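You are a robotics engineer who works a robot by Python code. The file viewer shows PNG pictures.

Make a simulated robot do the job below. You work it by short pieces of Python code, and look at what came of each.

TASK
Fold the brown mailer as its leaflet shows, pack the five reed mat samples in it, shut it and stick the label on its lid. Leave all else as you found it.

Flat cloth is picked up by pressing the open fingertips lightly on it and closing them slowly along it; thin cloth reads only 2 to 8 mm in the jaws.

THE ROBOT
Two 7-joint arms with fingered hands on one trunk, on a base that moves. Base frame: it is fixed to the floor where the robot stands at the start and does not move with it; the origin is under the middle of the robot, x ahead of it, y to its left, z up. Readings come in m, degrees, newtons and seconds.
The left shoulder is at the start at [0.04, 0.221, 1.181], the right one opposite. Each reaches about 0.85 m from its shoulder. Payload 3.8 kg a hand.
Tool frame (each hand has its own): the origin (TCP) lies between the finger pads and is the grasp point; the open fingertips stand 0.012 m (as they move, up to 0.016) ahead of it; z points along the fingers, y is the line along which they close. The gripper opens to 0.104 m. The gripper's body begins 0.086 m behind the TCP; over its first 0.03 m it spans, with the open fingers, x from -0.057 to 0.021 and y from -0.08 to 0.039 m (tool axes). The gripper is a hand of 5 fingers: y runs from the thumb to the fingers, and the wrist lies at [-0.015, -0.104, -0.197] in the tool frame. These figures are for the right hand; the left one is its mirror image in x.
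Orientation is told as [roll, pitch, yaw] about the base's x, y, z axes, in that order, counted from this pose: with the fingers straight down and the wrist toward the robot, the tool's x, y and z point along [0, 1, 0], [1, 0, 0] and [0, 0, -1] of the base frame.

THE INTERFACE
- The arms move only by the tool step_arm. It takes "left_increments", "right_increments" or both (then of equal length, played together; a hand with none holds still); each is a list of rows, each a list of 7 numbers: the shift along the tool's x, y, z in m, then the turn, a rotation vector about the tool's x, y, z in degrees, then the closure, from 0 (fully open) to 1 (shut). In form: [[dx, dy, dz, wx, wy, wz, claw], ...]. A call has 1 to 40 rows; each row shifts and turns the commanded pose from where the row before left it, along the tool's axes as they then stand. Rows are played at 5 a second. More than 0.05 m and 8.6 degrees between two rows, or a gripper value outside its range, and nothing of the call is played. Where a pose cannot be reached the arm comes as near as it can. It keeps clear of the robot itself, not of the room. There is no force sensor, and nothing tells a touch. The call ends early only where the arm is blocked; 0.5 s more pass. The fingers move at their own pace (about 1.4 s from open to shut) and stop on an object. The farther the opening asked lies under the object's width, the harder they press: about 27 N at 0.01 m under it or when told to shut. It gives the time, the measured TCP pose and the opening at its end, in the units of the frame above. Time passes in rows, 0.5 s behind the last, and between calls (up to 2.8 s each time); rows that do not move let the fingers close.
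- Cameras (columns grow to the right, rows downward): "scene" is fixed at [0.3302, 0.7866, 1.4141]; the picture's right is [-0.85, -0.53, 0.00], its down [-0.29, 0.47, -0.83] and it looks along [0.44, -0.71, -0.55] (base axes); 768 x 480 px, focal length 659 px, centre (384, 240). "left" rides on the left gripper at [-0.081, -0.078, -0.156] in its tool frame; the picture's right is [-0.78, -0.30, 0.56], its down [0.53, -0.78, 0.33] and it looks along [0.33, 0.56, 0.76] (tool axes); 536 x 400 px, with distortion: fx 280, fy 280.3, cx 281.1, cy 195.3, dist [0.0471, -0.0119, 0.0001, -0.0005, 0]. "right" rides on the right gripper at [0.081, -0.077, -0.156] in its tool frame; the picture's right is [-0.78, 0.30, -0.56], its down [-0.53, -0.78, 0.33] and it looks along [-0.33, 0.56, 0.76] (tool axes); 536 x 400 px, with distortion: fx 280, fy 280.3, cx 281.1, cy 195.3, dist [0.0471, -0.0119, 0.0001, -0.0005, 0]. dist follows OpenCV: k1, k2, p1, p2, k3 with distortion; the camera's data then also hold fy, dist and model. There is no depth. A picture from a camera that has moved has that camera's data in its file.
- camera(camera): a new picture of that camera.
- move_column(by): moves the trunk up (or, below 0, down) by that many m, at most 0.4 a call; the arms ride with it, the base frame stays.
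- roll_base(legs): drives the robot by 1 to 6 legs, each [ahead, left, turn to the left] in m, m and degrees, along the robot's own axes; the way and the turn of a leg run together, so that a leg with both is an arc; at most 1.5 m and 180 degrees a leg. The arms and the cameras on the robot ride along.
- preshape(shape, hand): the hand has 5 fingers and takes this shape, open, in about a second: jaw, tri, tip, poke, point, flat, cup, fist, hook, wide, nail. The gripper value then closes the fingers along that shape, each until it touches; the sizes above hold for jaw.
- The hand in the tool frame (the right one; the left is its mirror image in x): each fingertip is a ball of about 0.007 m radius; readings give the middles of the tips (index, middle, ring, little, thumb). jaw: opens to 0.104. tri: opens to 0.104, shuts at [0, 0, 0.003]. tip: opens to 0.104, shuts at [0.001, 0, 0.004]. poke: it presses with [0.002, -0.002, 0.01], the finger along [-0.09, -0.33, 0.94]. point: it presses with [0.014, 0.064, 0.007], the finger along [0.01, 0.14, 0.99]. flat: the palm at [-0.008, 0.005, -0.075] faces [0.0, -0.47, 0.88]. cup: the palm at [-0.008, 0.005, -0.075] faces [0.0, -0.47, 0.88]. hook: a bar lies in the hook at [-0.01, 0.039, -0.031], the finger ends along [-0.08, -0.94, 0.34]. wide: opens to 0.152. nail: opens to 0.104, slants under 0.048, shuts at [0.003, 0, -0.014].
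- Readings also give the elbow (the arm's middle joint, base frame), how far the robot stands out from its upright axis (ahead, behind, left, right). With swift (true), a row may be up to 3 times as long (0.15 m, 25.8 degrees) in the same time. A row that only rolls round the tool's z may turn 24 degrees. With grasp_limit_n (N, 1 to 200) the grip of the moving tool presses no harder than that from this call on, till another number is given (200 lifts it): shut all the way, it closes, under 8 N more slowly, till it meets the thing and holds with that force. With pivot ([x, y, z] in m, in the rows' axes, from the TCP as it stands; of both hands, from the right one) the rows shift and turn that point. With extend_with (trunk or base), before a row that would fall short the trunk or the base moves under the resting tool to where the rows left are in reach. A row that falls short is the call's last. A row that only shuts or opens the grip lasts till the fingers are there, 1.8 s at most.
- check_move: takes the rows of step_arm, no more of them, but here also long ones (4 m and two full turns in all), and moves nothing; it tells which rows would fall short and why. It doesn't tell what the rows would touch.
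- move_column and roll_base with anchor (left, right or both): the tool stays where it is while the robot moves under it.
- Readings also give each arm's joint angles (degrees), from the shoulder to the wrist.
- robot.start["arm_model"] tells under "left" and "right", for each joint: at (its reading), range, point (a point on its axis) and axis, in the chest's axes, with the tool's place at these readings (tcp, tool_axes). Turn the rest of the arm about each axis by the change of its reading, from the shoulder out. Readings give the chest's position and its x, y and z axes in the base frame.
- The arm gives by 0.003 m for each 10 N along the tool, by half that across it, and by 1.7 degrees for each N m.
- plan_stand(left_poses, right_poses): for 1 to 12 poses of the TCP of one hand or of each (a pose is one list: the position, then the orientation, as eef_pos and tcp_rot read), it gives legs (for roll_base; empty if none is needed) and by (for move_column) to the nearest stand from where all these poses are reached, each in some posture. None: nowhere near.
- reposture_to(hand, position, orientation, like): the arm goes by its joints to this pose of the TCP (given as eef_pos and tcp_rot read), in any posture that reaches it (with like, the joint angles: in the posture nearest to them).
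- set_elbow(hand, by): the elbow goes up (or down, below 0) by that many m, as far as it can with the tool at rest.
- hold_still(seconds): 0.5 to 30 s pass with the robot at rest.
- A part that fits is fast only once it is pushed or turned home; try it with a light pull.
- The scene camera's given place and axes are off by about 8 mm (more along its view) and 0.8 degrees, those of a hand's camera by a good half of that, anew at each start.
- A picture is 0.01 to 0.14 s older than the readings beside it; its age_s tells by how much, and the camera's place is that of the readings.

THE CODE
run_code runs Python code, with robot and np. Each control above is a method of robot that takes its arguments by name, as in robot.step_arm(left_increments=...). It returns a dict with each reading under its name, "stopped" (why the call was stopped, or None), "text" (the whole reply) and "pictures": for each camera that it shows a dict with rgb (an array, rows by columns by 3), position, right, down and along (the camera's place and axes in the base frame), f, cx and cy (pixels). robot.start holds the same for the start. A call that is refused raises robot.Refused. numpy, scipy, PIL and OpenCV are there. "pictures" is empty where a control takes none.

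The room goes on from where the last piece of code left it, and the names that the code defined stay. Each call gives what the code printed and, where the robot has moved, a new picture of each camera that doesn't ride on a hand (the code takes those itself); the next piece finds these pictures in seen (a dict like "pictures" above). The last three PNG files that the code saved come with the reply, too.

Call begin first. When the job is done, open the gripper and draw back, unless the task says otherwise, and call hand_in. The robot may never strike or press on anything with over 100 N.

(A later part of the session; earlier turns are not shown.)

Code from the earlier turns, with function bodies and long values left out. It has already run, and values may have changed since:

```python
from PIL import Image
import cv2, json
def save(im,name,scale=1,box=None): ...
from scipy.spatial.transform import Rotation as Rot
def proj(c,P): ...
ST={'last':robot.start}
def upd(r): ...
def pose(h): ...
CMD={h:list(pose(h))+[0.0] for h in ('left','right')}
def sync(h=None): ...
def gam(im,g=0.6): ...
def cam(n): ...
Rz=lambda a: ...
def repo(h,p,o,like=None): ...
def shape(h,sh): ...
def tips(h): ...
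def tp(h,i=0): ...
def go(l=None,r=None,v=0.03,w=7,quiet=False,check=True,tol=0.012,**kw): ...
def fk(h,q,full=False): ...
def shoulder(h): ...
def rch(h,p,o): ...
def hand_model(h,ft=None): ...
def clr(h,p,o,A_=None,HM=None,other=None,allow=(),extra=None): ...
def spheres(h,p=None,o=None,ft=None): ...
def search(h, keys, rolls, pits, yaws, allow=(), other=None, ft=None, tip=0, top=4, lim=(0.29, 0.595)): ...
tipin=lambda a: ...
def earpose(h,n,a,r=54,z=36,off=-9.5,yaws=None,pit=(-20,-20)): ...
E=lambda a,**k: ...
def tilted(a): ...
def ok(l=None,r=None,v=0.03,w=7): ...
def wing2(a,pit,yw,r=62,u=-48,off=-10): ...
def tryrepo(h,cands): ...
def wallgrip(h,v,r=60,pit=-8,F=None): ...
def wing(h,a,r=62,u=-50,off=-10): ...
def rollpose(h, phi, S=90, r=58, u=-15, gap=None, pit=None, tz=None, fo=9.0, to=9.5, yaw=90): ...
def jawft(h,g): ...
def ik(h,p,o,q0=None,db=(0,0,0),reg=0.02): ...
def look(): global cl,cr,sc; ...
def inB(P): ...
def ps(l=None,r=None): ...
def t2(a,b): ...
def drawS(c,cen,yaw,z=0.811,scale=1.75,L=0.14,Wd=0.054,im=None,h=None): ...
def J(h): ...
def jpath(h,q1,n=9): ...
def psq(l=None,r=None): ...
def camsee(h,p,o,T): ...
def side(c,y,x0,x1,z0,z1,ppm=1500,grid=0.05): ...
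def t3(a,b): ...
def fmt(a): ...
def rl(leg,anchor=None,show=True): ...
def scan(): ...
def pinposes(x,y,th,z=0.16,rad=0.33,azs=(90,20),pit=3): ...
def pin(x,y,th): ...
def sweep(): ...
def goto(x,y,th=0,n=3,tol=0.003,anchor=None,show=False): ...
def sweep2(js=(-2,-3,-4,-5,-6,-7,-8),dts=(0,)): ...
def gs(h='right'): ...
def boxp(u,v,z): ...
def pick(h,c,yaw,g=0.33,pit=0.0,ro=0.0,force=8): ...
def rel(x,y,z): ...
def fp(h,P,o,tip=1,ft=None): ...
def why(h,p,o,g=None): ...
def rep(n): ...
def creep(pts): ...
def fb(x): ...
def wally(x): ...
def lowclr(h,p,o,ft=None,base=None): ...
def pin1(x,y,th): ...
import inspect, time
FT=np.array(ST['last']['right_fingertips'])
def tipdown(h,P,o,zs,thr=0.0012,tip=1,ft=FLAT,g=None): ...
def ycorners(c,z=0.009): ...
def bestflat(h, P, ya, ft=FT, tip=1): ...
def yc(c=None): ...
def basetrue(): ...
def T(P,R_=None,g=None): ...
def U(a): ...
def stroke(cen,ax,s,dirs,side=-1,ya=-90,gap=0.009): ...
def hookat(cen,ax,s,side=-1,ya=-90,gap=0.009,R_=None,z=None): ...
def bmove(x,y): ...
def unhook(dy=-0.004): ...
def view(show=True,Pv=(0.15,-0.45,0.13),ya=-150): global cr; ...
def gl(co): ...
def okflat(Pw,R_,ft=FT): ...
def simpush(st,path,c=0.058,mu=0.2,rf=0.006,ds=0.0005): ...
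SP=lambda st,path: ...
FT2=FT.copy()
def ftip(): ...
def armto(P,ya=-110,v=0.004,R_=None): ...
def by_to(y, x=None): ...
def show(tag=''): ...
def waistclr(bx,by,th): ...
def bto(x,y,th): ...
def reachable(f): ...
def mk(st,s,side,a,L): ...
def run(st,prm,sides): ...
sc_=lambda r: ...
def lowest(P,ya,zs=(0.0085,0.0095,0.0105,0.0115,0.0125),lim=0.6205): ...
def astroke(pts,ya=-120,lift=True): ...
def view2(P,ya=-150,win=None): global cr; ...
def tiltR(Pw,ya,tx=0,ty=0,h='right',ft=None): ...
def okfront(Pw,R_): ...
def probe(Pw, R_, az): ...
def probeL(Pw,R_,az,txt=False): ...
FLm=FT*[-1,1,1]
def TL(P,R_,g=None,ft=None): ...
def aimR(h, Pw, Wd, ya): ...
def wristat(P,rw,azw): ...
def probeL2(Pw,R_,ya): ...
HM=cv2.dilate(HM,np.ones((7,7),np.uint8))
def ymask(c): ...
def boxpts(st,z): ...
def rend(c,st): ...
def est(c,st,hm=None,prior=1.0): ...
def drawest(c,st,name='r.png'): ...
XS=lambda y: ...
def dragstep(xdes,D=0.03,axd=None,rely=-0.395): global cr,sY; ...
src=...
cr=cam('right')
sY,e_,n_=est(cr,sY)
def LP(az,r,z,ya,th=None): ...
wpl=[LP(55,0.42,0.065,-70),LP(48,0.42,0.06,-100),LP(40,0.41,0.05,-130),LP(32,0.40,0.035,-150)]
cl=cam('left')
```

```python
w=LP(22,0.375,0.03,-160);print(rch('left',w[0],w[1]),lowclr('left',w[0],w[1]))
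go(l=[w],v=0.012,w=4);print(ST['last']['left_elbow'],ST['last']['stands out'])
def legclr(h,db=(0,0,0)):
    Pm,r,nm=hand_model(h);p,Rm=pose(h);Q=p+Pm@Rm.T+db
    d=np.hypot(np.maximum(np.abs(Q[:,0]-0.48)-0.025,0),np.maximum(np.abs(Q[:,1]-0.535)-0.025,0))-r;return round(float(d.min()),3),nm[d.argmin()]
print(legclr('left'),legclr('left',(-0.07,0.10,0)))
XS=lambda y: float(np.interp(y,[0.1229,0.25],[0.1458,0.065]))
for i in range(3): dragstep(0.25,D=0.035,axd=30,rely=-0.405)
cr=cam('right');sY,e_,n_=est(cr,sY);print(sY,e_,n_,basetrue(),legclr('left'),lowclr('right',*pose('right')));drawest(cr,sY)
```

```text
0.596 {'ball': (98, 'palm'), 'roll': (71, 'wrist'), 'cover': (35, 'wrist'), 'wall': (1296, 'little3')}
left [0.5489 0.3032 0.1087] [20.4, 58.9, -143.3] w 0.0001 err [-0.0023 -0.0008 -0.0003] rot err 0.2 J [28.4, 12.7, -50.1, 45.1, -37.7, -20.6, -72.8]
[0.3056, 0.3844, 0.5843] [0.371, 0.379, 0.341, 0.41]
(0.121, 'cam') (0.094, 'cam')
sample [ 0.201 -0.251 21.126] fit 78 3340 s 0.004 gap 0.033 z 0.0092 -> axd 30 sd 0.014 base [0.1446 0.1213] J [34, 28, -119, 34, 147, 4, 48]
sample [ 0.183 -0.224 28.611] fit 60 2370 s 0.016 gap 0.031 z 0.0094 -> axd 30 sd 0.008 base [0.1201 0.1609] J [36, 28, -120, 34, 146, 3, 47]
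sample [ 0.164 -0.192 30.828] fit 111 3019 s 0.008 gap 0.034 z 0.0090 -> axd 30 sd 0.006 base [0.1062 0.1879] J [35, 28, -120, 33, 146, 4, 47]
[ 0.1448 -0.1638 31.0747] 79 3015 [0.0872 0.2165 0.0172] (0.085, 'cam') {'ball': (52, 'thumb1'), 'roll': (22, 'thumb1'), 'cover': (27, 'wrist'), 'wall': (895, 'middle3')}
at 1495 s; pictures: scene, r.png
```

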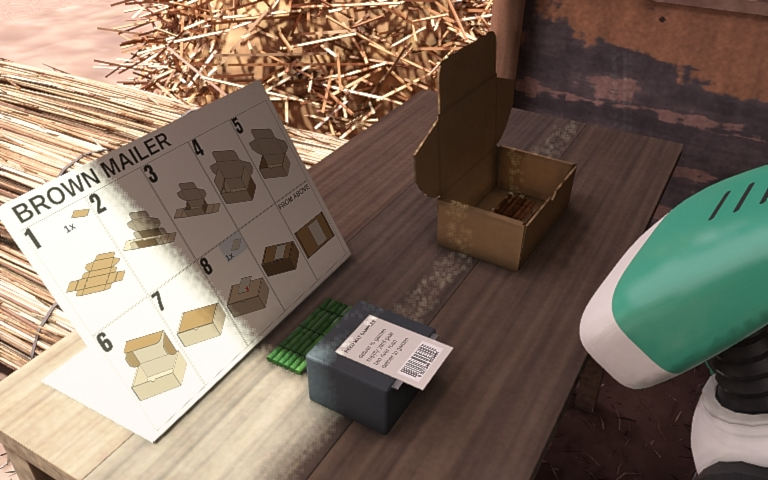

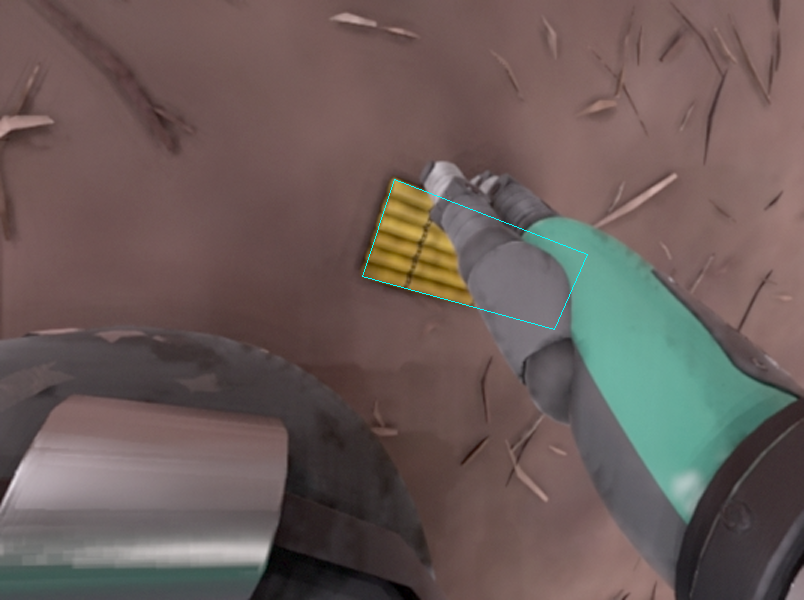

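```python
t=ftip();armto([t[0]+0.002,t[1]-0.004,0.018],-75,v=0.004);armto([t[0]+0.012,t[1]-0.02,0.04],-80,v=0.008)
Pq=rel(0.16,-0.51,0.085);armto(Pq,-90,v=0.012);show()
R_=bestflat('right',Pq,120,FT2);w=T(Pq,R_)
q1,e,m=ik('right',w[0],R_,[15,25,-45,50,-30,-20,-50]);print(q1.round(),e,m)
q0=np.array(J('right'))
for u in np.linspace(0,1,9):
    pp,RR=fk('right',q0+(q1-q0)*u);print(round(u,2),(pp+RR@FT2[1]).round(3),{k:v[0] for k,v in lowclr('right',pp,RR).items() if k!='wall'})
wp=[T(Pq,bestflat('right',Pq,ya,FT2)) for ya in range(-75,121,15)]
print(ok(r=wp,v=0.02,w=6),min(min(v[0] for k,v in lowclr('right',x[0],x[1]).items()) for x in wp))
```

```text
tip [ 0.2477 -0.2955  0.0835] [-0.0108  0.106  -0.0203] base [0.0857 0.2157] J [  53.4   46.6 -131.9   60.1  160.6   16.9   47.3]
[  5.  44. -39.  61. -22. -35. -48.] 0.008743400562905604 59.07441323812499
0.0 [ 0.248 -0.295  0.083] {'ball': 168, 'roll': 128, 'cover': 118}
0.12 [ 0.274 -0.206  0.061] {'ball': 110, 'roll': 71, 'cover': 74}
0.25 [ 0.288 -0.13   0.056] {'ball': 54, 'roll': 20, 'cover': 35}
0.38 [ 0.288 -0.076  0.059] {'ball': 4, 'roll': -17, 'cover': 6}
0.5 [ 0.278 -0.052  0.062] {'ball': -26, 'roll': -24, 'cover': -1}
0.62 [ 0.262 -0.063  0.059] {'ball': -18, 'roll': -16, 'cover': 17}
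0.75 [ 0.248 -0.111  0.055] {'ball': 37, 'roll': 24, 'cover': 54}
0.88 [ 0.242 -0.191  0.059] {'ball': 113, 'roll': 91, 'cover': 96}
1.0 [ 0.248 -0.295  0.085] {'ball': 193, 'roll': 157, 'cover': 126}
False 45
at 1500 s; pictures: scene
```

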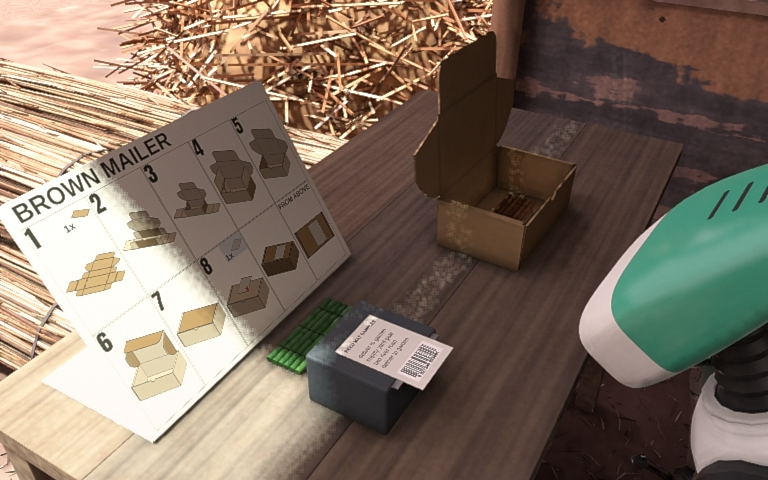

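```python
def RP(az,r,z,ya):
    Pw=rel(*(r*U(az)),z);th=basetrue()[2]
    d=Pw-shoulder('right');R_=aimR('right',Pw,d,ya+th);return T(Pw,R_)
wpr=[RP(-65,0.49,0.06,-120),RP(-55,0.46,0.05,-150),RP(-42,0.42,0.04,-175),RP(-32,0.395,0.035,-190),RP(-22,0.375,0.03,-200)]
q=np.array(J('right'))
for k,w in enumerate(wpr):
    q,e,m=ik('right',w[0],w[1],q)
    print(rch('right',w[0],w[1]),{k:v[0] for k,v in lowclr('right',w[0],w[1]).items() if k!='wall'},q.round(),ok(r=wpr[:k+1],v=0.015,w=5))
```

```text
0.57 {'ball': 113, 'roll': 77, 'cover': 77} [  42.   46. -104.   59.  155.   19.   62.] True
0.57 {'ball': 86, 'roll': 53, 'cover': 60} [ 34.  41. -82.  58. 152.  21.  79.] True
0.575 {'ball': 88, 'roll': 57, 'cover': 41} [ 27.  30. -60.  56. 150.  22.  87.] True
0.583 {'ball': 100, 'roll': 69, 'cover': 36} [ 24.  20. -46.  52. 147.  20.  90.] True
0.594 {'ball': 98, 'roll': 71, 'cover': 36} [ 25.  10. -38.  46. 142.  18.  94.] True
at 1500 s; pictures: scene
```

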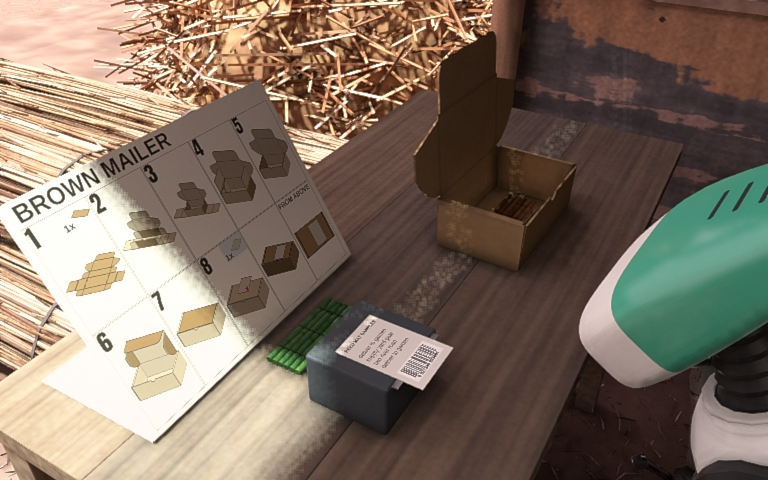

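```python
go(r=wpr,v=0.015,w=5);print(ST['last']['right_elbow'])
def bgo(x,y,th):
    b=basetrue();d=Rz(-b[2])@[x-b[0],y-b[1],0];r_=rl([d[0],d[1],th-b[2]],show=False);print('base',basetrue(),r_['stopped'])
    if r_['stopped'] or 'cut short' in r_['text']: print(r_['text'][:300]);raise Exception('base stopped')
bgo(0.03,0.19,0);bgo(0.0,0.18,-20);bgo(-0.02,0.17,-40)
c_=sY[:2]-0.38*U(-59);bgo(c_[0],c_[1],-59);bgo(c_[0],c_[1],-59)
cl=cam('left');cr=cam('right');save(np.hstack([gam(cl['rgb'],0.7),gam(cr['rgb'],0.7)]),'r.png',1.3)
```

```text
right [0.4908 0.0299 0.1081] [-20.3, 58.9, 143.6] w 0.0961 err [-0.0009  0.0004 -0.0015] rot err 0.1 J [36.6, 17.4, -72.4, 44.5, 147.2, 24.2, 124.2]
[0.2767, -0.0663, 0.5921]
base [0.0302 0.1909 0.0057] None
base [ -0.0024   0.186  -19.9136] None
base [ -0.0213   0.1742 -39.9171] None
base [ -0.0522   0.1659 -59.2033] None
base [ -0.0526   0.1621 -58.9822] None
at 1513 s; pictures: scene, r.png
```

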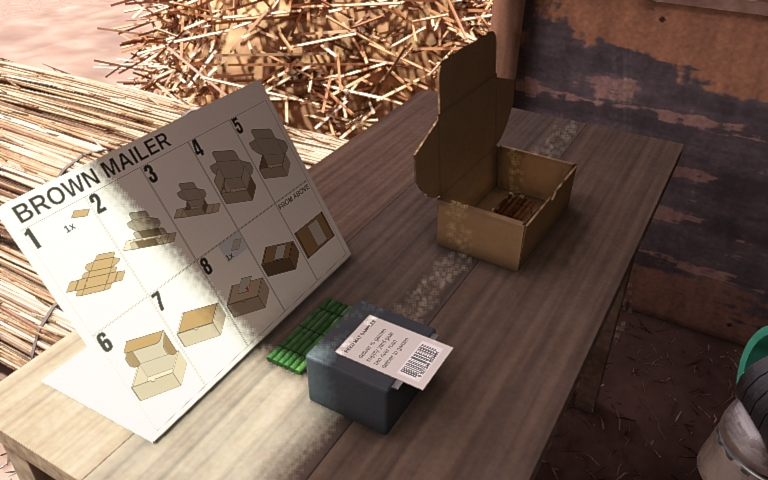

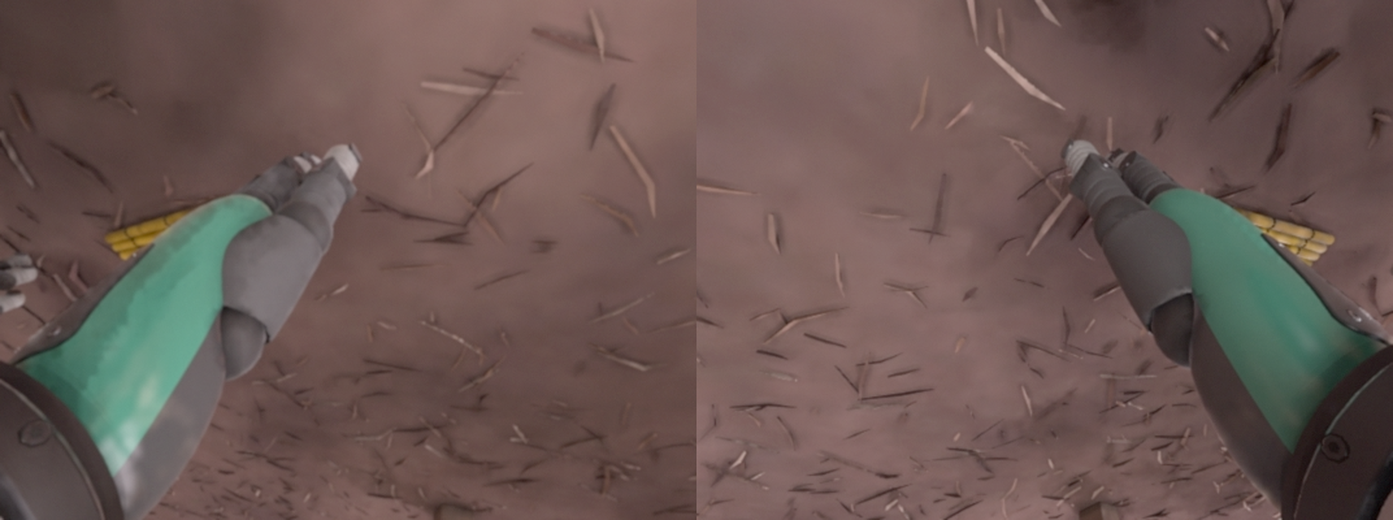

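```python
c_=sY[:2]-0.312*U(-59);bgo(c_[0],c_[1],-59)
def relb(x,y,z):
    b=basetrue();return np.array([b[0],b[1],0])+Rz(b[2])@[x,y,z]
def tob(P):
    b=basetrue();return (np.array(P)-[b[0],b[1],0])@Rz(b[2])
HML=HM[:,::-1]
def handmask(c):
    im=c['rgb'].astype(int);return None
cl=cam('left');cr=cam('right')
# left hand outline from its own picture
HPL=np.array([(0,360),(60,332),(130,262),(190,212),(240,190),(282,152),(318,150),(345,138),(366,148),(360,195),(338,245),(268,345),(240,378),(226,384),(200,440),(150,510),(150,520),(0,520)])/1.3
HML=np.zeros((400,536),np.uint8);cv2.fillPoly(HML,[HPL.astype(np.int32)],1);HML=cv2.dilate(HML,np.ones((7,7),np.uint8))
sR=est(cr,sY);sL=est(cl,sY,HML);print(sR,sL)
for s_ in (sR[0],sL[0]): print(tob([s_[0],s_[1],0]).round(4),round(s_[2]-basetrue()[2],1))
drawest(cr,sR[0],'r.png');drawest(cl,sL[0],'l.png')
save(np.hstack([np.array(Image.open('l.png'))[100:400,50:500],np.array(Image.open('r.png'))[100:400,350:800]]),'t.png',1.5)
import os;os.remove('l.png');os.remove('r.png')
```

```text
base [ -0.015    0.1033 -58.9773] None
(array([ 0.1567, -0.1594, 29.0254]), 2059, 4757) (array([ 0.1429, -0.1608, 31.3592]), 300, 7351)
[0.3136 0.0118 0.    ] 88.0
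[ 0.3077 -0.0008  0.    ] 90.3
at 1515 s; pictures: scene, t.png
```

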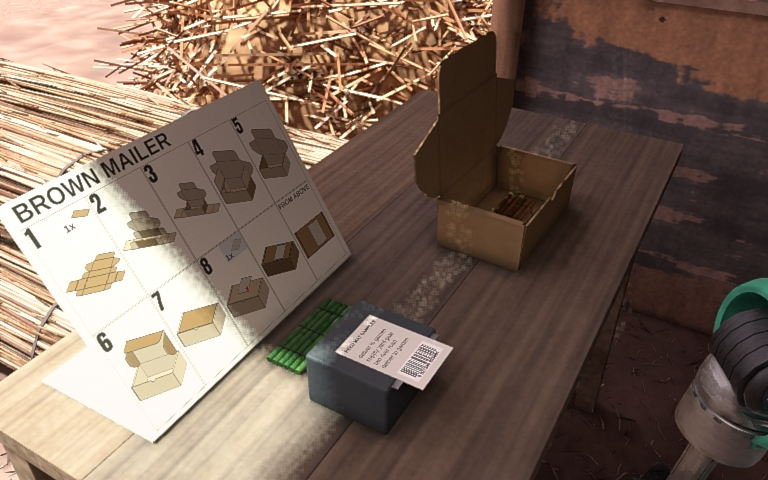

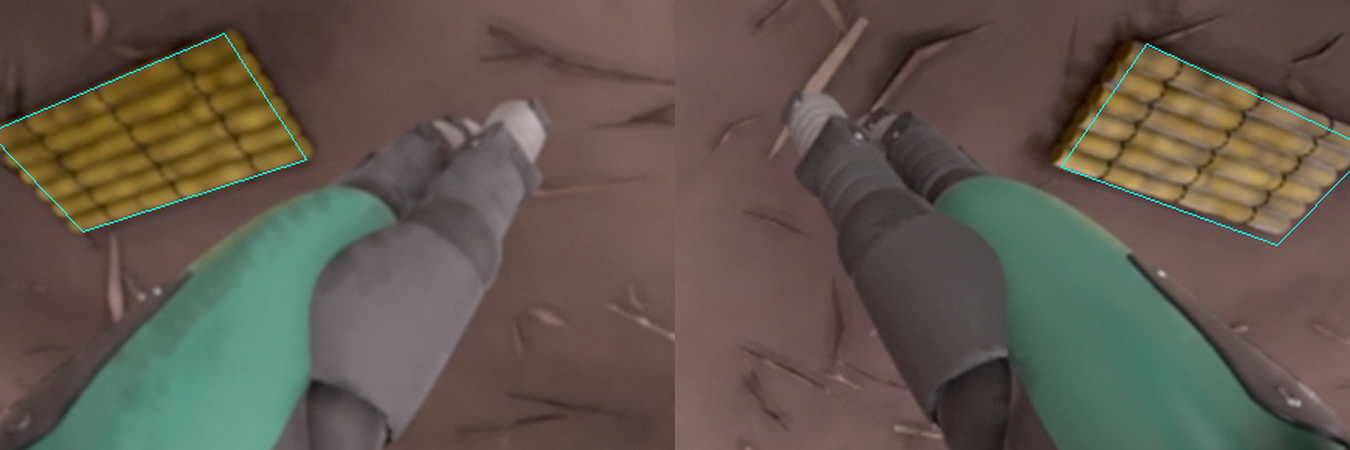

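```python
BB=basetrue()
def wb(v): return np.array([BB[0],BB[1],0])+Rz(BB[2])@np.array(v,float)
def FTs(h): return FLm if h=='left' else FT
def ppose(h,x,y,z,rw=0.333,azw=24.5,ya=200,over=0.0):
    sg=1 if h=='left' else -1
    Pr=np.array([x,y,z]);w=wristat(Pr,rw,azw);d=Pr-w
    if over:
        d=Rot.from_rotvec([-over/0.265,0,0]).apply(d);Pr=w+d
    m=np.array([1,sg,1]);R_=aimR(h,None,Rz(BB[2])@(d*m),BB[2]-sg*ya)
    return (fp(h,wb(Pr*m),R_,1,FTs(h)),R_,None)
def both(*a,**k): return dict(l=[ppose('left',*a,**k)],r=[ppose('right',*a,**k)])
def tshow(tag=''):
    print(tag,'L',tob(tips('left')[1]).round(4),tp('left',1),np.round(J('left')).astype(int).tolist(),'\n   R',tob(tips('right')[1]).round(4),tp('right',1),np.round(J('right')).astype(int).tolist())
for a in ((0.31,0.10,0.025),(0.31,0.09,0.006),(0.31,0.0765,0.006)):
    w=both(*a);print(a,rch('left',*w['l'][0][:2]),rch('right',*w['r'][0][:2]),{k:v for k,v in lowclr('left',*w['l'][0][:2],base=BB).items() if k!='wall'})
W1=both(0.33,0.115,0.03,rw=0.345,azw=27,ya=185);W2=both(0.31,0.092,0.018,rw=0.336)
print(ok(l=W1['l']+W2['l'],r=W1['r']+W2['r'],v=0.008,w=4))
go(l=W1['l']+W2['l'],r=W1['r']+W2['r'],v=0.008,w=4,quiet=True);tshow()
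def two(name='t.png'):
    global cl,cr
    cl=cam('left');cr=cam('right');save(np.hstack([gam(cl['rgb'],0.7)[30:250,60:330],gam(cr['rgb'],0.7)[30:250,240:510]]),name,2.5)
two()
```

```text
Traceback (most recent call last):
  File "code255", line 15, in <module>
    w=both(*a);print(a,rch('left',*w['l'][0][:2]),rch('right',*w['r'][0][:2]),{k:v for k,v in lowclr('left',*w['l'][0][:2],base=BB).items() if k!='wall'})
                                                                                              ~~~~~~^^^^^^^^^^^^^^^^^^^^^^^^^^^^^^^
  File "code191", line 4, in lowclr
    bx,by,bt=base or ST['last']['robot x, y, heading'];q=(Q-[bx,by,0])@Rz(bt);q[:,1]=-np.abs(q[:,1])
             ^^^^^^^^^^^^^^^^^^^^^^^^^^^^^^^^^^^^^^^^^
ValueError: The truth value of an array with more than one element is ambiguous. Use a.any() or a.all()
at 1515 s; pictures: none, as the robot has not moved
```

```python
for a in ((0.31,0.10,0.025),(0.31,0.09,0.006),(0.31,0.0765,0.006)):
    w=both(*a);print(a,rch('left',*w['l'][0][:2]),rch('right',*w['r'][0][:2]),{k:v for k,v in lowclr('left',*w['l'][0][:2],base=tuple(BB)).items() if k!='wall'})
W1=both(0.33,0.115,0.03,rw=0.345,azw=27,ya=185);W2=both(0.31,0.092,0.018,rw=0.336)
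def two(name='t.png'):
    global cl,cr
    cl=cam('left');cr=cam('right');save(np.hstack([gam(cl['rgb'],0.7)[30:250,60:330],gam(cr['rgb'],0.7)[30:250,240:510]]),name,2.5)
print(ok(l=W1['l']+W2['l'],r=W1['r']+W2['r'],v=0.008,w=4))
go(l=W1['l']+W2['l'],r=W1['r']+W2['r'],v=0.008,w=4,quiet=True);tshow()
two()
```

```text
(0.31, 0.1, 0.025) 0.603 0.603 {'ball': (100, 'index1'), 'roll': (78, 'wrist'), 'cover': (49, 'wrist')}
(0.31, 0.09, 0.006) 0.623 0.623 {'ball': (102, 'palm'), 'roll': (70, 'wrist'), 'cover': (41, 'wrist')}
(0.31, 0.0765, 0.006) 0.625 0.625 {'ball': (104, 'palm'), 'roll': (70, 'wrist'), 'cover': (40, 'wrist')}
False
Traceback (most recent call last):
  File "code256", line 8, in <module>
    go(l=W1['l']+W2['l'],r=W1['r']+W2['r'],v=0.008,w=4,quiet=True);tshow()
    ~~^^^^^^^^^^^^^^^^^^^^^^^^^^^^^^^^^^^^^^^^^^^^^^^^^^^^^^^^^^^^
  File "code22", line 9, in go
    if 'every row is in reach' not in t: raise Short(t[:900])
                                         ^^^^^^^^^^^^^^^^^^^^
Short: right hand would fall short: row 8 (row 8: joint 5 at its end (1 is at the shoulder); short by 0.006 m and 2.0 degrees; another posture of the arm reaches the last pose; with extend_with the robot looks for a place from which the rows are in reach)
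left fingertips at the last pose, as now bent (base frame): [[0.247, -0.113, 0.025], [0.223, -0.116, 0.017], [0.204, -0.12, 0.03], [0.187, -0.126, 0.06], [0.283, -0.112, 0.065]]
right fingertips at the last pose, as now bent (base frame): [[0.052, -0.231, 0.026], [0.066, -0.211, 0.019], [0.079, -0.197, 0.032], [0.093, -0.184, 0.06], [0.034, -0.262, 0.065]]
at 1515 s; pictures: scene
```

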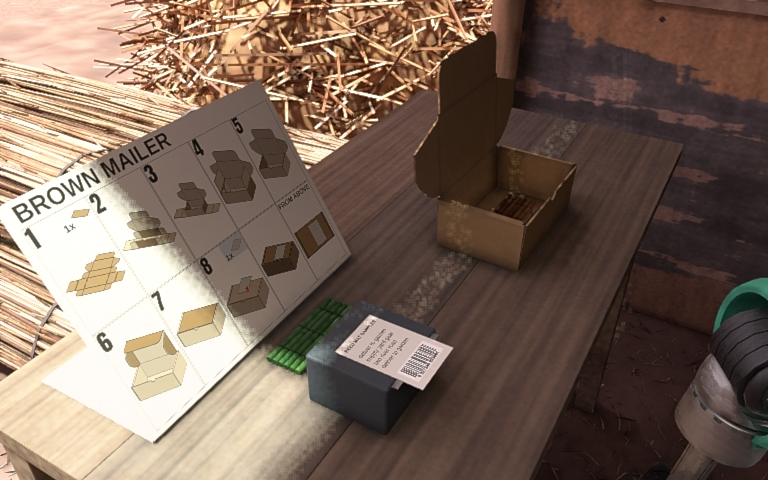

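```python
print(ST['last']['chest position'],ST['last']['trunk travel left (down, up)'])
bgo(-0.03,0.13,-30)
wq=[RP(-24,0.44,0.08,-200),RP(-25,0.50,0.16,-200)]
go(r=wq,v=0.015,w=5);print(ST['last']['right_elbow'],ftip().round(3))
q0=np.array(J('right'));q1=q0.copy();q1[4]-=180;q1[5]*=-1;q1[6]-=180
for u in np.linspace(0,1,9):
    pp,RR=fk('right',q0+(q1-q0)*u);print(round(u,2),pp.round(3),(pp+RR@FT2[1]).round(3),{k:v[0] for k,v in lowclr('right',pp,RR).items() if k!='wall'})
print(q0,q1,tips('left')[1].round(3))
```

```text
[0.0452, 0.0032, 0.8951] [-0.003, 0.453]
base [ -0.0346   0.1248 -30.1265] None
right [ 0.2664 -0.3415  0.2511] [-26.3, 69.3, 107.0] w 0.0961 err [ 0.0007 -0.0021 -0.0003] rot err 0.1 J [40.2, 42.8, -71.3, 84.7, 160.5, 41.9, 111.2]
[-0.0616, -0.3197, 0.6455] [ 0.25  -0.285  0.16 ]
0.0 [ 0.266 -0.342  0.252] [ 0.249 -0.286  0.161] {'ball': 225, 'roll': 188, 'cover': 164}
0.12 [ 0.332 -0.297  0.293] [ 0.301 -0.297  0.189] {'ball': 252, 'roll': 217, 'cover': 166}
0.25 [ 0.355 -0.224  0.315] [ 0.349 -0.284  0.225] {'ball': 252, 'roll': 221, 'cover': 166}
0.38 [ 0.335 -0.158  0.306] [ 0.38  -0.243  0.256] {'ball': 252, 'roll': 221, 'cover': 166}
0.5 [ 0.29  -0.129  0.27 ] [ 0.382 -0.186  0.267] {'ball': 246, 'roll': 211, 'cover': 162}
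0.62 [ 0.246 -0.151  0.228] [ 0.352 -0.14   0.247] {'ball': 231, 'roll': 193, 'cover': 146}
0.75 [ 0.225 -0.211  0.203] [ 0.304 -0.136  0.204] {'ball': 176, 'roll': 150, 'cover': 89}
0.88 [ 0.234 -0.284  0.211] [ 0.262 -0.19   0.165] {'ball': 169, 'roll': 133, 'cover': 104}
1.0 [ 0.266 -0.342  0.252] [ 0.249 -0.286  0.161] {'ball': 225, 'roll': 188, 'cover': 164}
[ 40.2  42.8 -71.3  84.7 160.5  41.9 111.2] [ 40.2  42.8 -71.3  84.7 -19.5 -41.9 -68.8] [0.333 0.066 0.028]
at 1520 s; pictures: scene
```

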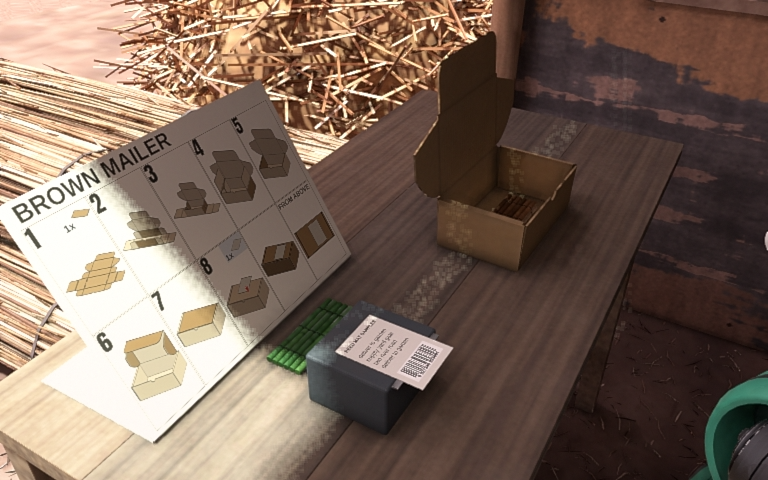

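```python
qa=q0.copy();qa[5]=25;pp,RR=fk('right',qa)
go(r=[(pp,RR,None)],v=0.015,w=5)
q0=np.array(J('right'));q1=q0.copy();q1[4]-=180;q1[5]*=-1;q1[6]-=180
repo('right',*pose('right'),like=q1);print(ST['last']['right_elbow'])
```

```text
right [ 0.2979 -0.2866  0.2474] [-46.6, 58.8, 98.0] w 0.0961 err [-0.0002 -0.0014 -0.0025] rot err 0.6 J [40.5, 42.7, -71.4, 84.5, 161.1, 25.2, 111.0]
right [ 0.2971 -0.2864  0.2467] [-46.3, 58.7, 98.3] w 0.0961 err [-0.0008  0.0002 -0.0007] rot err 0.2 J [40.0, 42.5, -70.7, 84.3, -18.2, -25.3, -70.0]
[-0.0651, -0.3198, 0.6426]
at 1525 s; pictures: scene
```

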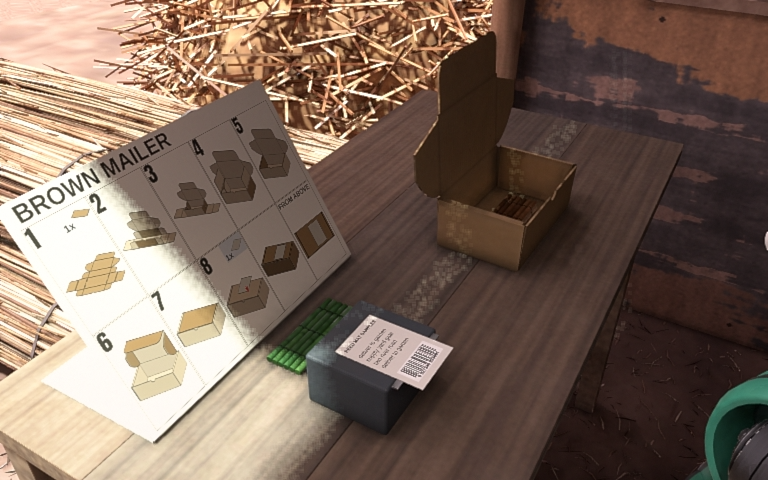

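```python
go(r=[RP(-24,0.44,0.08,160),RP(-22,0.375,0.035,160)],v=0.015,w=5)
r_=upd(robot.move_column(by=-0.015));sync();print(r_['stopped'],r_['chest position'],r_['trunk travel left (down, up)'],tips('left')[1].round(3),ftip().round(3))
bgo(-0.03,0.125,-59);bgo(BB[0],BB[1],BB[2]);print(ST['last']['chest position'],shoulder('left'),shoulder('right'))
cl=cam('left');sL=est(cl,sY,HML);print(sL,tob([sL[0][0],sL[0][1],0]).round(4))
```

```text
right [ 0.2192 -0.2381  0.1145] [-19.7, 58.9, 113.7] w 0.0961 err [-0.0003  0.0005  0.0001] rot err 0.3 J [34.7, 19.0, -69.6, 49.2, -30.6, -26.3, -60.8]
None [0.0664, 0.0648, 0.89] [0.0, 0.456] [0.334 0.065 0.026] [ 0.194 -0.169  0.032]
base [ -0.0299   0.1239 -58.8613] None
base [ -0.0159   0.1027 -58.9105] None
[0.0444, 0.0027, 0.8897] [0.2513 0.0876 0.8693] [-0.1272 -0.1407  0.8693]
(array([ 0.1445, -0.1617, 31.2683]), 293, 7385) [0.3093 0.0009 0.    ]
at 1533 s; pictures: scene
```

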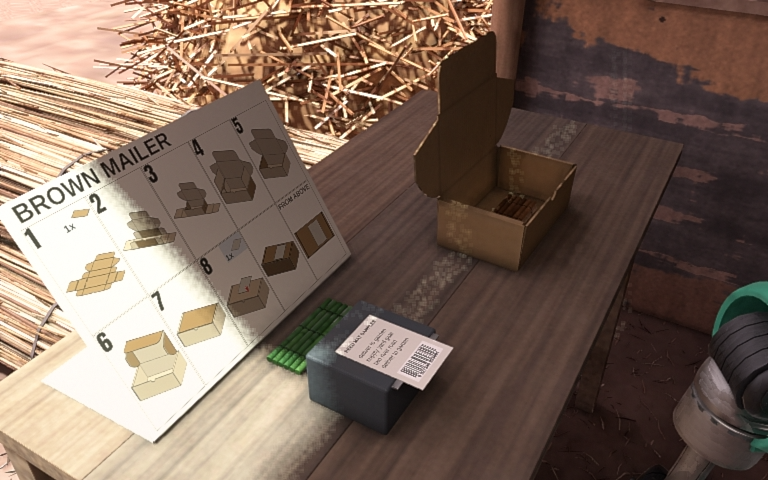

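```python
BB=basetrue()
W1=both(0.33,0.115,0.03,rw=0.345,azw=27,ya=185);W2=both(0.31,0.092,0.018,rw=0.336)
go(l=W1['l']+W2['l'],r=W1['r']+W2['r'],v=0.008,w=4,quiet=True);tshow()
two()
print(ST['last']['chest position'],robot.start['chest position'],robot.start['chest axes'])
import copy
real=ST['last']
def fake(cx,cz,pit):
    d=dict(real);d['chest position']=wb([cx,0,cz]).tolist();d['chest axes']=(Rz(BB[2])@Rot.from_euler('y',pit,degrees=True).as_matrix()).T.tolist();ST['last']=d
try:
    q=np.array(J('left'));p0_,R0_,_=ppose('left',0.31,0.0765,0.006);P0=wb([0.31,0,0.006]);ax=Rz(BB[2])@[0,1,0]
    for cx,cz,pit,dx,dz,tl in [(0.117,0.89,31,0,0,0),(0.117,0.89,31,0.02,0.1,0),(0.117,0.89,31,0.04,0.2,0),(0.03,1.1,12,0.04,0.41,0),(0,1.34,0,0.04,0.65,0),(0,1.34,0,0.06,0.85,0),(0,1.34,0,0.12,0.85,0),(0,1.34,0,0.12,0.85,-20),(0,1.34,0,0.12,0.81,0),(0,1.34,0,0.12,0.81,-20)]:
        fake(cx,cz,pit);Q_=Rot.from_rotvec(ax*np.radians(tl)).as_matrix();p=P0+Q_@(p0_-P0)+Rz(BB[2])@[dx,0,dz]
        q,e,m=ik('left',p,Q_@R0_,q);print((cz,dx,dz,tl),q.round(),round(e,2),round(m),rch('left',p,Q_@R0_))
finally: ST['last']=real
```

```text
L [0.3114 0.092  0.0164] [ 0.0112  0.1061 -0.0187] [47, 12, -94, 38, 8, -11, -110] 
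   R [ 0.3102 -0.0941  0.0179] [-0.0108  0.106  -0.0203] [49, 12, -98, 38, 2, -10, -100]
[0.0444, 0.0027, 0.8897] [0.0006, -0.0015, 1.1847] [[0.9944, 0.0, -0.1059], [0.0, 1.0, 0.0001], [0.1059, -0.0001, 0.9944]]
(0.89, 0, 0, 0) [ 46.   4. -93.  22. -45.  -0. -59.] 0.05 20 0.62
(0.89, 0.02, 0.1, 0) [  53.   30.  -94.   74.   10.  -26. -111.] 0.0 53 0.531
(0.89, 0.04, 0.2, 0) [  58.   42.  -92.   99.   18.  -40. -115.] 0.0 45 0.447
(1.1, 0.04, 0.41, 0) [  51.   35.  -98.   85.   34.  -33. -123.] 0.0 49 0.498
(1.34, 0.04, 0.65, 0) [  43.   31. -100.   77.   42.  -30. -128.] 0.0 44 0.521
(1.34, 0.06, 0.85, 0) [  57.   48.  -91.  112.   52.  -54. -128.] 0.0 32 0.397
(1.34, 0.12, 0.85, 0) [  62.   42.  -92.   99.   62.  -51. -136.] 0.0 36 0.448
(1.34, 0.12, 0.85, -20) [  50.   50.  -89.  115.   22.  -49. -116.] 0.0 29 0.383
(1.34, 0.12, 0.81, 0) [  59.   40.  -94.   94.   60.  -47. -137.] 0.0 35 0.468
(1.34, 0.12, 0.81, -20) [  46.   47.  -90.  109.   17.  -45. -115.] 0.0 35 0.409
at 1536 s; pictures: scene, t.png
```

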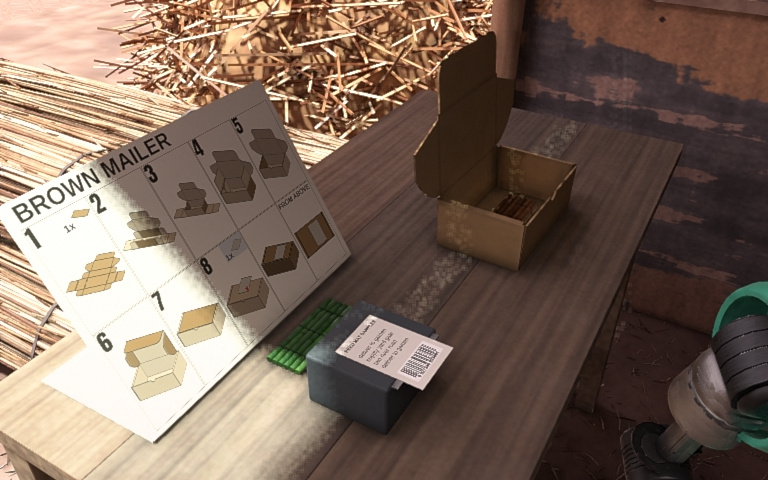

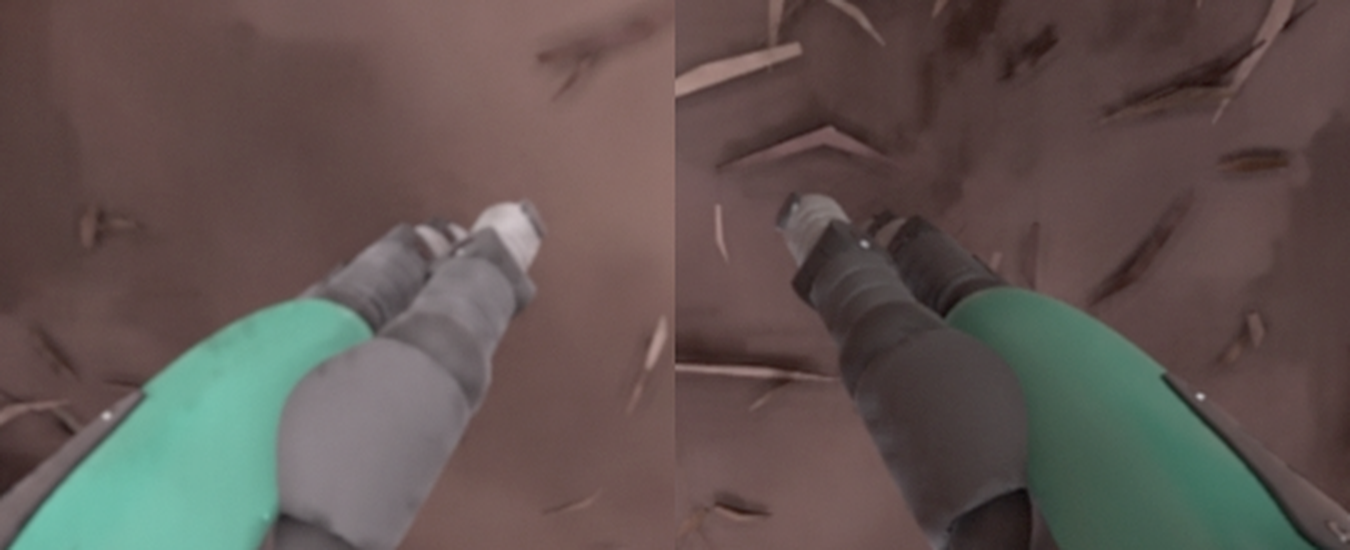

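```python
FLm=np.array(ST['last']['left_fingertips']);FT=np.array(ST['last']['right_fingertips'])
for a in ((0.31,0.090,0.010),(0.31,0.088,0.006),(0.31,0.079,0.006)):
    w=both(*a,rw=0.332);print(a,rch('left',*w['l'][0][:2]),rch('right',*w['r'][0][:2]))
    go(**w,v=0.002,w=2,quiet=True);tshow()
print(ST['last']['chest position'])
def two(name='t.png'):
    global cl,cr
    cl=cam('left');cr=cam('right');ims=[]
    for c in (cl,cr):
        im=cv2.resize(gam(c['rgb'],0.7),None,fx=1.5,fy=1.5,interpolation=cv2.INTER_CUBIC);ims.append(im)
    save(np.hstack(ims),name)
two()
```

```text
(0.31, 0.09, 0.01) 0.612 0.613
 L [0.3096 0.0905 0.0086] [ 0.0112  0.1061 -0.0187] [46, 9, -92, 32, 5, -8, -110] 
   R [ 0.3112 -0.0922  0.01  ] [-0.0108  0.106  -0.0203] [47, 9, -96, 31, -2, -8, -100]
(0.31, 0.088, 0.006) 0.616 0.618
 L [0.3117 0.0884 0.0074] [ 0.0103  0.1027 -0.0164] [47, 7, -97, 29, 9, -6, -109] 
   R [ 0.3109 -0.0903  0.0063] [-0.0125  0.1055 -0.0187] [49, 6, -103, 27, 6, -5, -98]
(0.31, 0.079, 0.006) 0.62 0.62
left [ 0.2562 -0.1858  0.0786] [18.6, 52.1, 116.1] w 0.0001 err [ 0.0046  0.0056 -0.0004] rot err 2.0 J [48.1, 6.3, -100.8, 26.8, 10.6, -4.0, -105.8]
right [ 0.1179 -0.2849  0.079 ] [-20.1, 53.0, 122.0] w 0.0961 err [-0.0024 -0.0135  0.0006] rot err 3.4 J [48.1, 4.5, -99.4, 22.8, 2.1, -1.9, -95.7]
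 -0.0473]]
right_joint angles: [48.1, 4.5, -99.4, 22.8, 2.1, -1.9, -95.7]
right_elbow: [-0.0791, -0.2075, 0.5881]
left joints allow a turn about the tool's z of: [0.0, -10.0]
right joints allow a turn about the tool's z of: [10.0, 0.0]
trunk travel left (down, up): [0.0, 0.457]
robot x, y, heading: [-0.0135, 0.1079, -59.1]
stands out: [0.372, 0.329, 0.355, 0.328]
chest position: [0.0444, 0.0052, 0.8908]
chest axes: [[0.4439, -0.7362, -0.5108], [0.8564, 0.5163, 0.0001], [0.2637, -0.4375, 0.8597]]
time_s: 1539.6
left_eef_pos: [0.2562, -0.1858, 0.0786]
left_tcp_rot: [18.6, 52.1, 116.1]
left_grip_width: 0.0001
left_shape: flat
left_fingertips: [[-0.0123, 0.0953, -0.0251], [0.0068, 0.1031, -0.0174], [0.0316, 0.0981, -0.0241], [0.0552, 0.0752, -0.0373], [-0.0405, 0.0563, -0.0464]]
left_joint angl
Traceback (most recent call last):
  File "code261", line 4, in <module>
    go(**w,v=0.002,w=2,quiet=True);tshow()
    ~~^^^^^^^^^^^^^^^^^^^^^^^^^^^^
  File "code22", line 16, in go
    raise Short('stopped: %s %s'%(res['stopped'],bad))
Short: stopped: None ['right']
at 1540 s; pictures: scene
```

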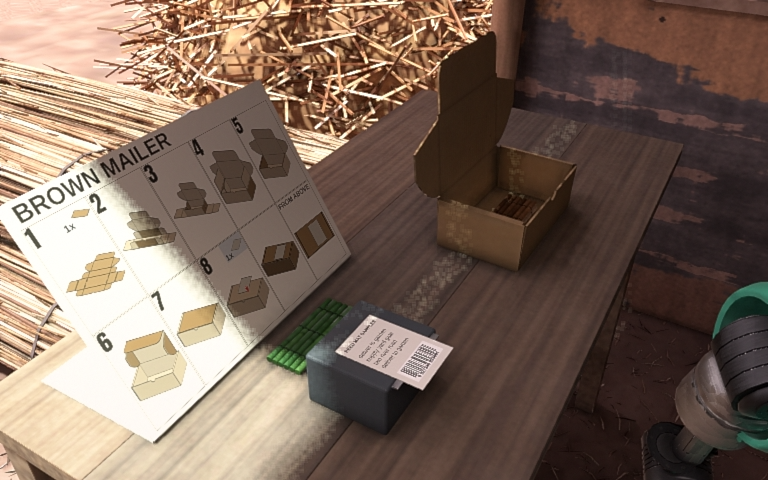

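```python
tshow('stuck')
w=both(0.31,0.088,0.012,rw=0.332);go(**w,v=0.003,w=2,quiet=True);tshow()
shape('left','flat');shape('right','flat');upd(robot.hold_still(seconds=1.0));tshow()
two()
```

```text
stuck L [0.3119 0.0887 0.0087] [ 0.0068  0.1031 -0.0174] [48, 6, -101, 27, 11, -4, -106] 
   R [ 0.3142 -0.0907  0.0065] [-0.0071  0.1115 -0.0266] [48, 4, -99, 23, 2, -2, -96]
Traceback (most recent call last):
  File "code262", line 2, in <module>
    w=both(0.31,0.088,0.012,rw=0.332);go(**w,v=0.003,w=2,quiet=True);tshow()
                                      ~~^^^^^^^^^^^^^^^^^^^^^^^^^^^^
  File "code22", line 9, in go
    if 'every row is in reach' not in t: raise Short(t[:900])
                                         ^^^^^^^^^^^^^^^^^^^^
Short: right hand would fall short: row 4 (row 4: the arm would meet the robot's body; short by 0.003 m and 1.0 degrees; no clear posture reaches the last pose from here; with extend_with the robot looks for a place from which the rows are in reach)
left fingertips at the last pose, as now bent (base frame): [[0.24, -0.121, 0.018], [0.22, -0.127, 0.01], [0.197, -0.128, 0.023], [0.18, -0.133, 0.054], [0.276, -0.118, 0.057]]
right fingertips at the last pose, as now bent (base frame): [[0.054, -0.221, 0.017], [0.057, -0.198, 0.008], [0.079, -0.185, 0.023], [0.091, -0.171, 0.051], [0.036, -0.252, 0.056]]
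at 1540 s; pictures: scene
```

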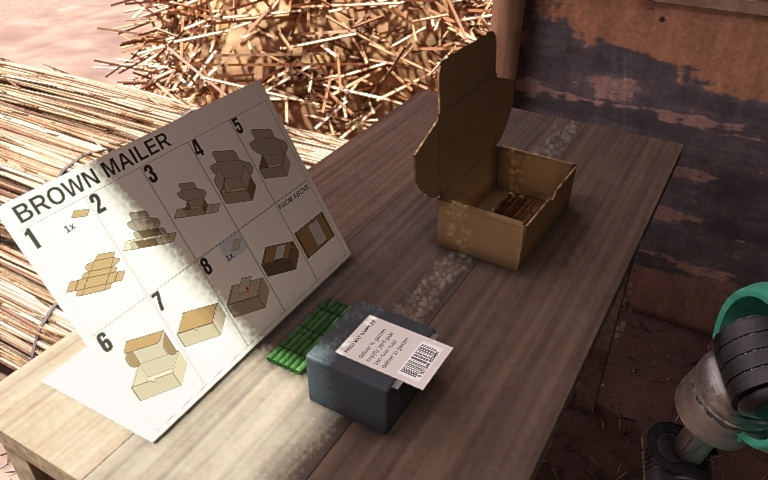

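```python
w=both(0.31,0.079,0.006,rw=0.332)
for h,k in (('left','l'),('right','r')): CMD[h][0],CMD[h][1]=w[k][0][0],w[k][0][1]
def aimcheck():
    r_=robot.check_move(left_increments=[[0,0,0,0,0,0,CMD['left'][2]]],right_increments=[[0,0,0,0,0,0,CMD['right'][2]]])
    out={}
    for h in ('left','right'):
        a=np.array(r_[h+' fingertips at the last pose, as now bent (base frame)']);m=CMD[h][0]+np.array(ST['last'][h+'_fingertips'])@CMD[h][1].T
        out[h]=(a-m).mean(0).round(4)
    return out
print(aimcheck())
w=both(0.31,0.088,0.013,rw=0.334);go(**w,v=0.003,w=2,quiet=True);tshow()
upd(robot.hold_still(seconds=1.0));tshow();print(aimcheck(),basetrue())
two()
```

```text
{'left': array([ 0.0002, -0.0002, -0.    ]), 'right': array([-0.0017, -0.0012, -0.0001])}
 L [0.3102 0.0888 0.0147] [ 0.0113  0.1055 -0.0201] [47, 10, -93, 34, 6, -8, -109] 
   R [ 0.3099 -0.0884  0.0136] [-0.0117  0.1054 -0.0198] [48, 10, -97, 34, -1, -8, -99]
 L [0.3102 0.0891 0.0134] [ 0.0107  0.1062 -0.0192] [47, 10, -93, 34, 6, -8, -109] 
   R [ 0.3103 -0.0886  0.0129] [-0.0112  0.106  -0.0195] [48, 10, -97, 34, -1, -8, -99]
{'left': array([-0.0003,  0.0001, -0.    ]), 'right': array([-0.0016, -0.0017,  0.0001])} [ -0.0156   0.1032 -58.9105]
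at 1542 s; pictures: scene, t.png
```

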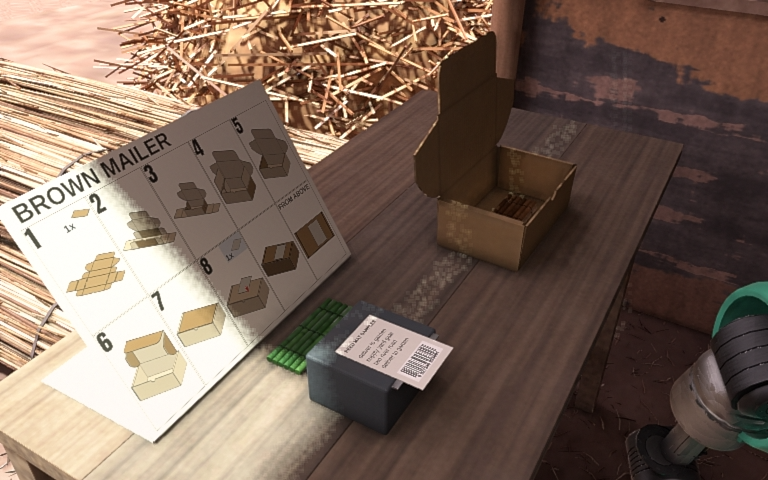

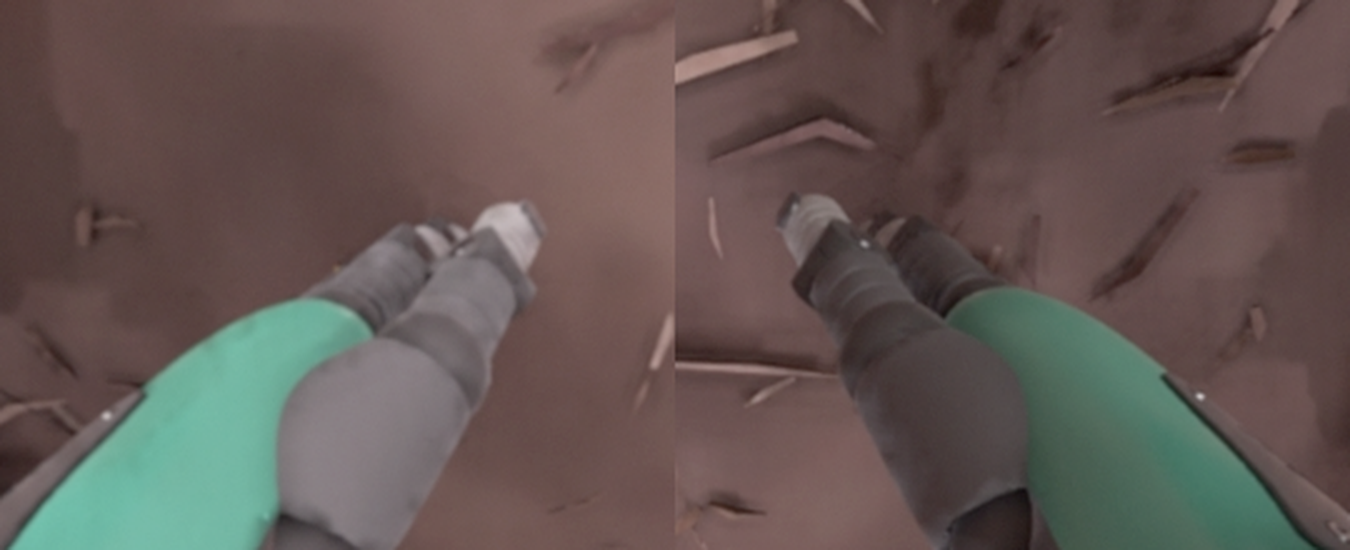

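```python
def two(name='t.png',draw=None):
    global cl,cr
    cl=cam('left');cr=cam('right');ims=[]
    for c,bx in ((cl,(0,20,360,300)),(cr,(200,20,536,300))):
        im=cv2.resize(gam(c['rgb'],0.7),None,fx=2,fy=2,interpolation=cv2.INTER_CUBIC)
        if draw is not None: cv2.polylines(im,[((proj(c,draw)+0.5)*2).astype(np.int32)],True,(0,255,255),1)
        ims.append(im[bx[1]*2:bx[3]*2,bx[0]*2:bx[2]*2])
    save(np.hstack(ims),name)
CMD['right'][0]=CMD['right'][0]+np.array([-0.0016,-0.0014,0])
go(**both(0.31,0.092,0.02,rw=0.336,ya=200),v=0.004,w=3,quiet=True)
go(**both(0.31,0.092,0.02,rw=0.336,ya=155),v=0.004,w=4,quiet=True)
go(**both(0.31,0.086,0.0105,rw=0.334,ya=155),v=0.002,w=2,quiet=True);tshow();print(ST['last']['chest position'])
two(draw=boxpts(sL[0],0.008))
```

```text
L [0.3087 0.0853 0.0102] [ 0.0107  0.1062 -0.0192] [40, 8, -71, 32, 2, -17, -85] 
   R [ 0.3097 -0.0851  0.0104] [-0.0112  0.106  -0.0195] [42, 8, -78, 32, 2, -17, -77]
[0.0447, 0.0033, 0.8889]
at 1548 s; pictures: scene, t.png
```

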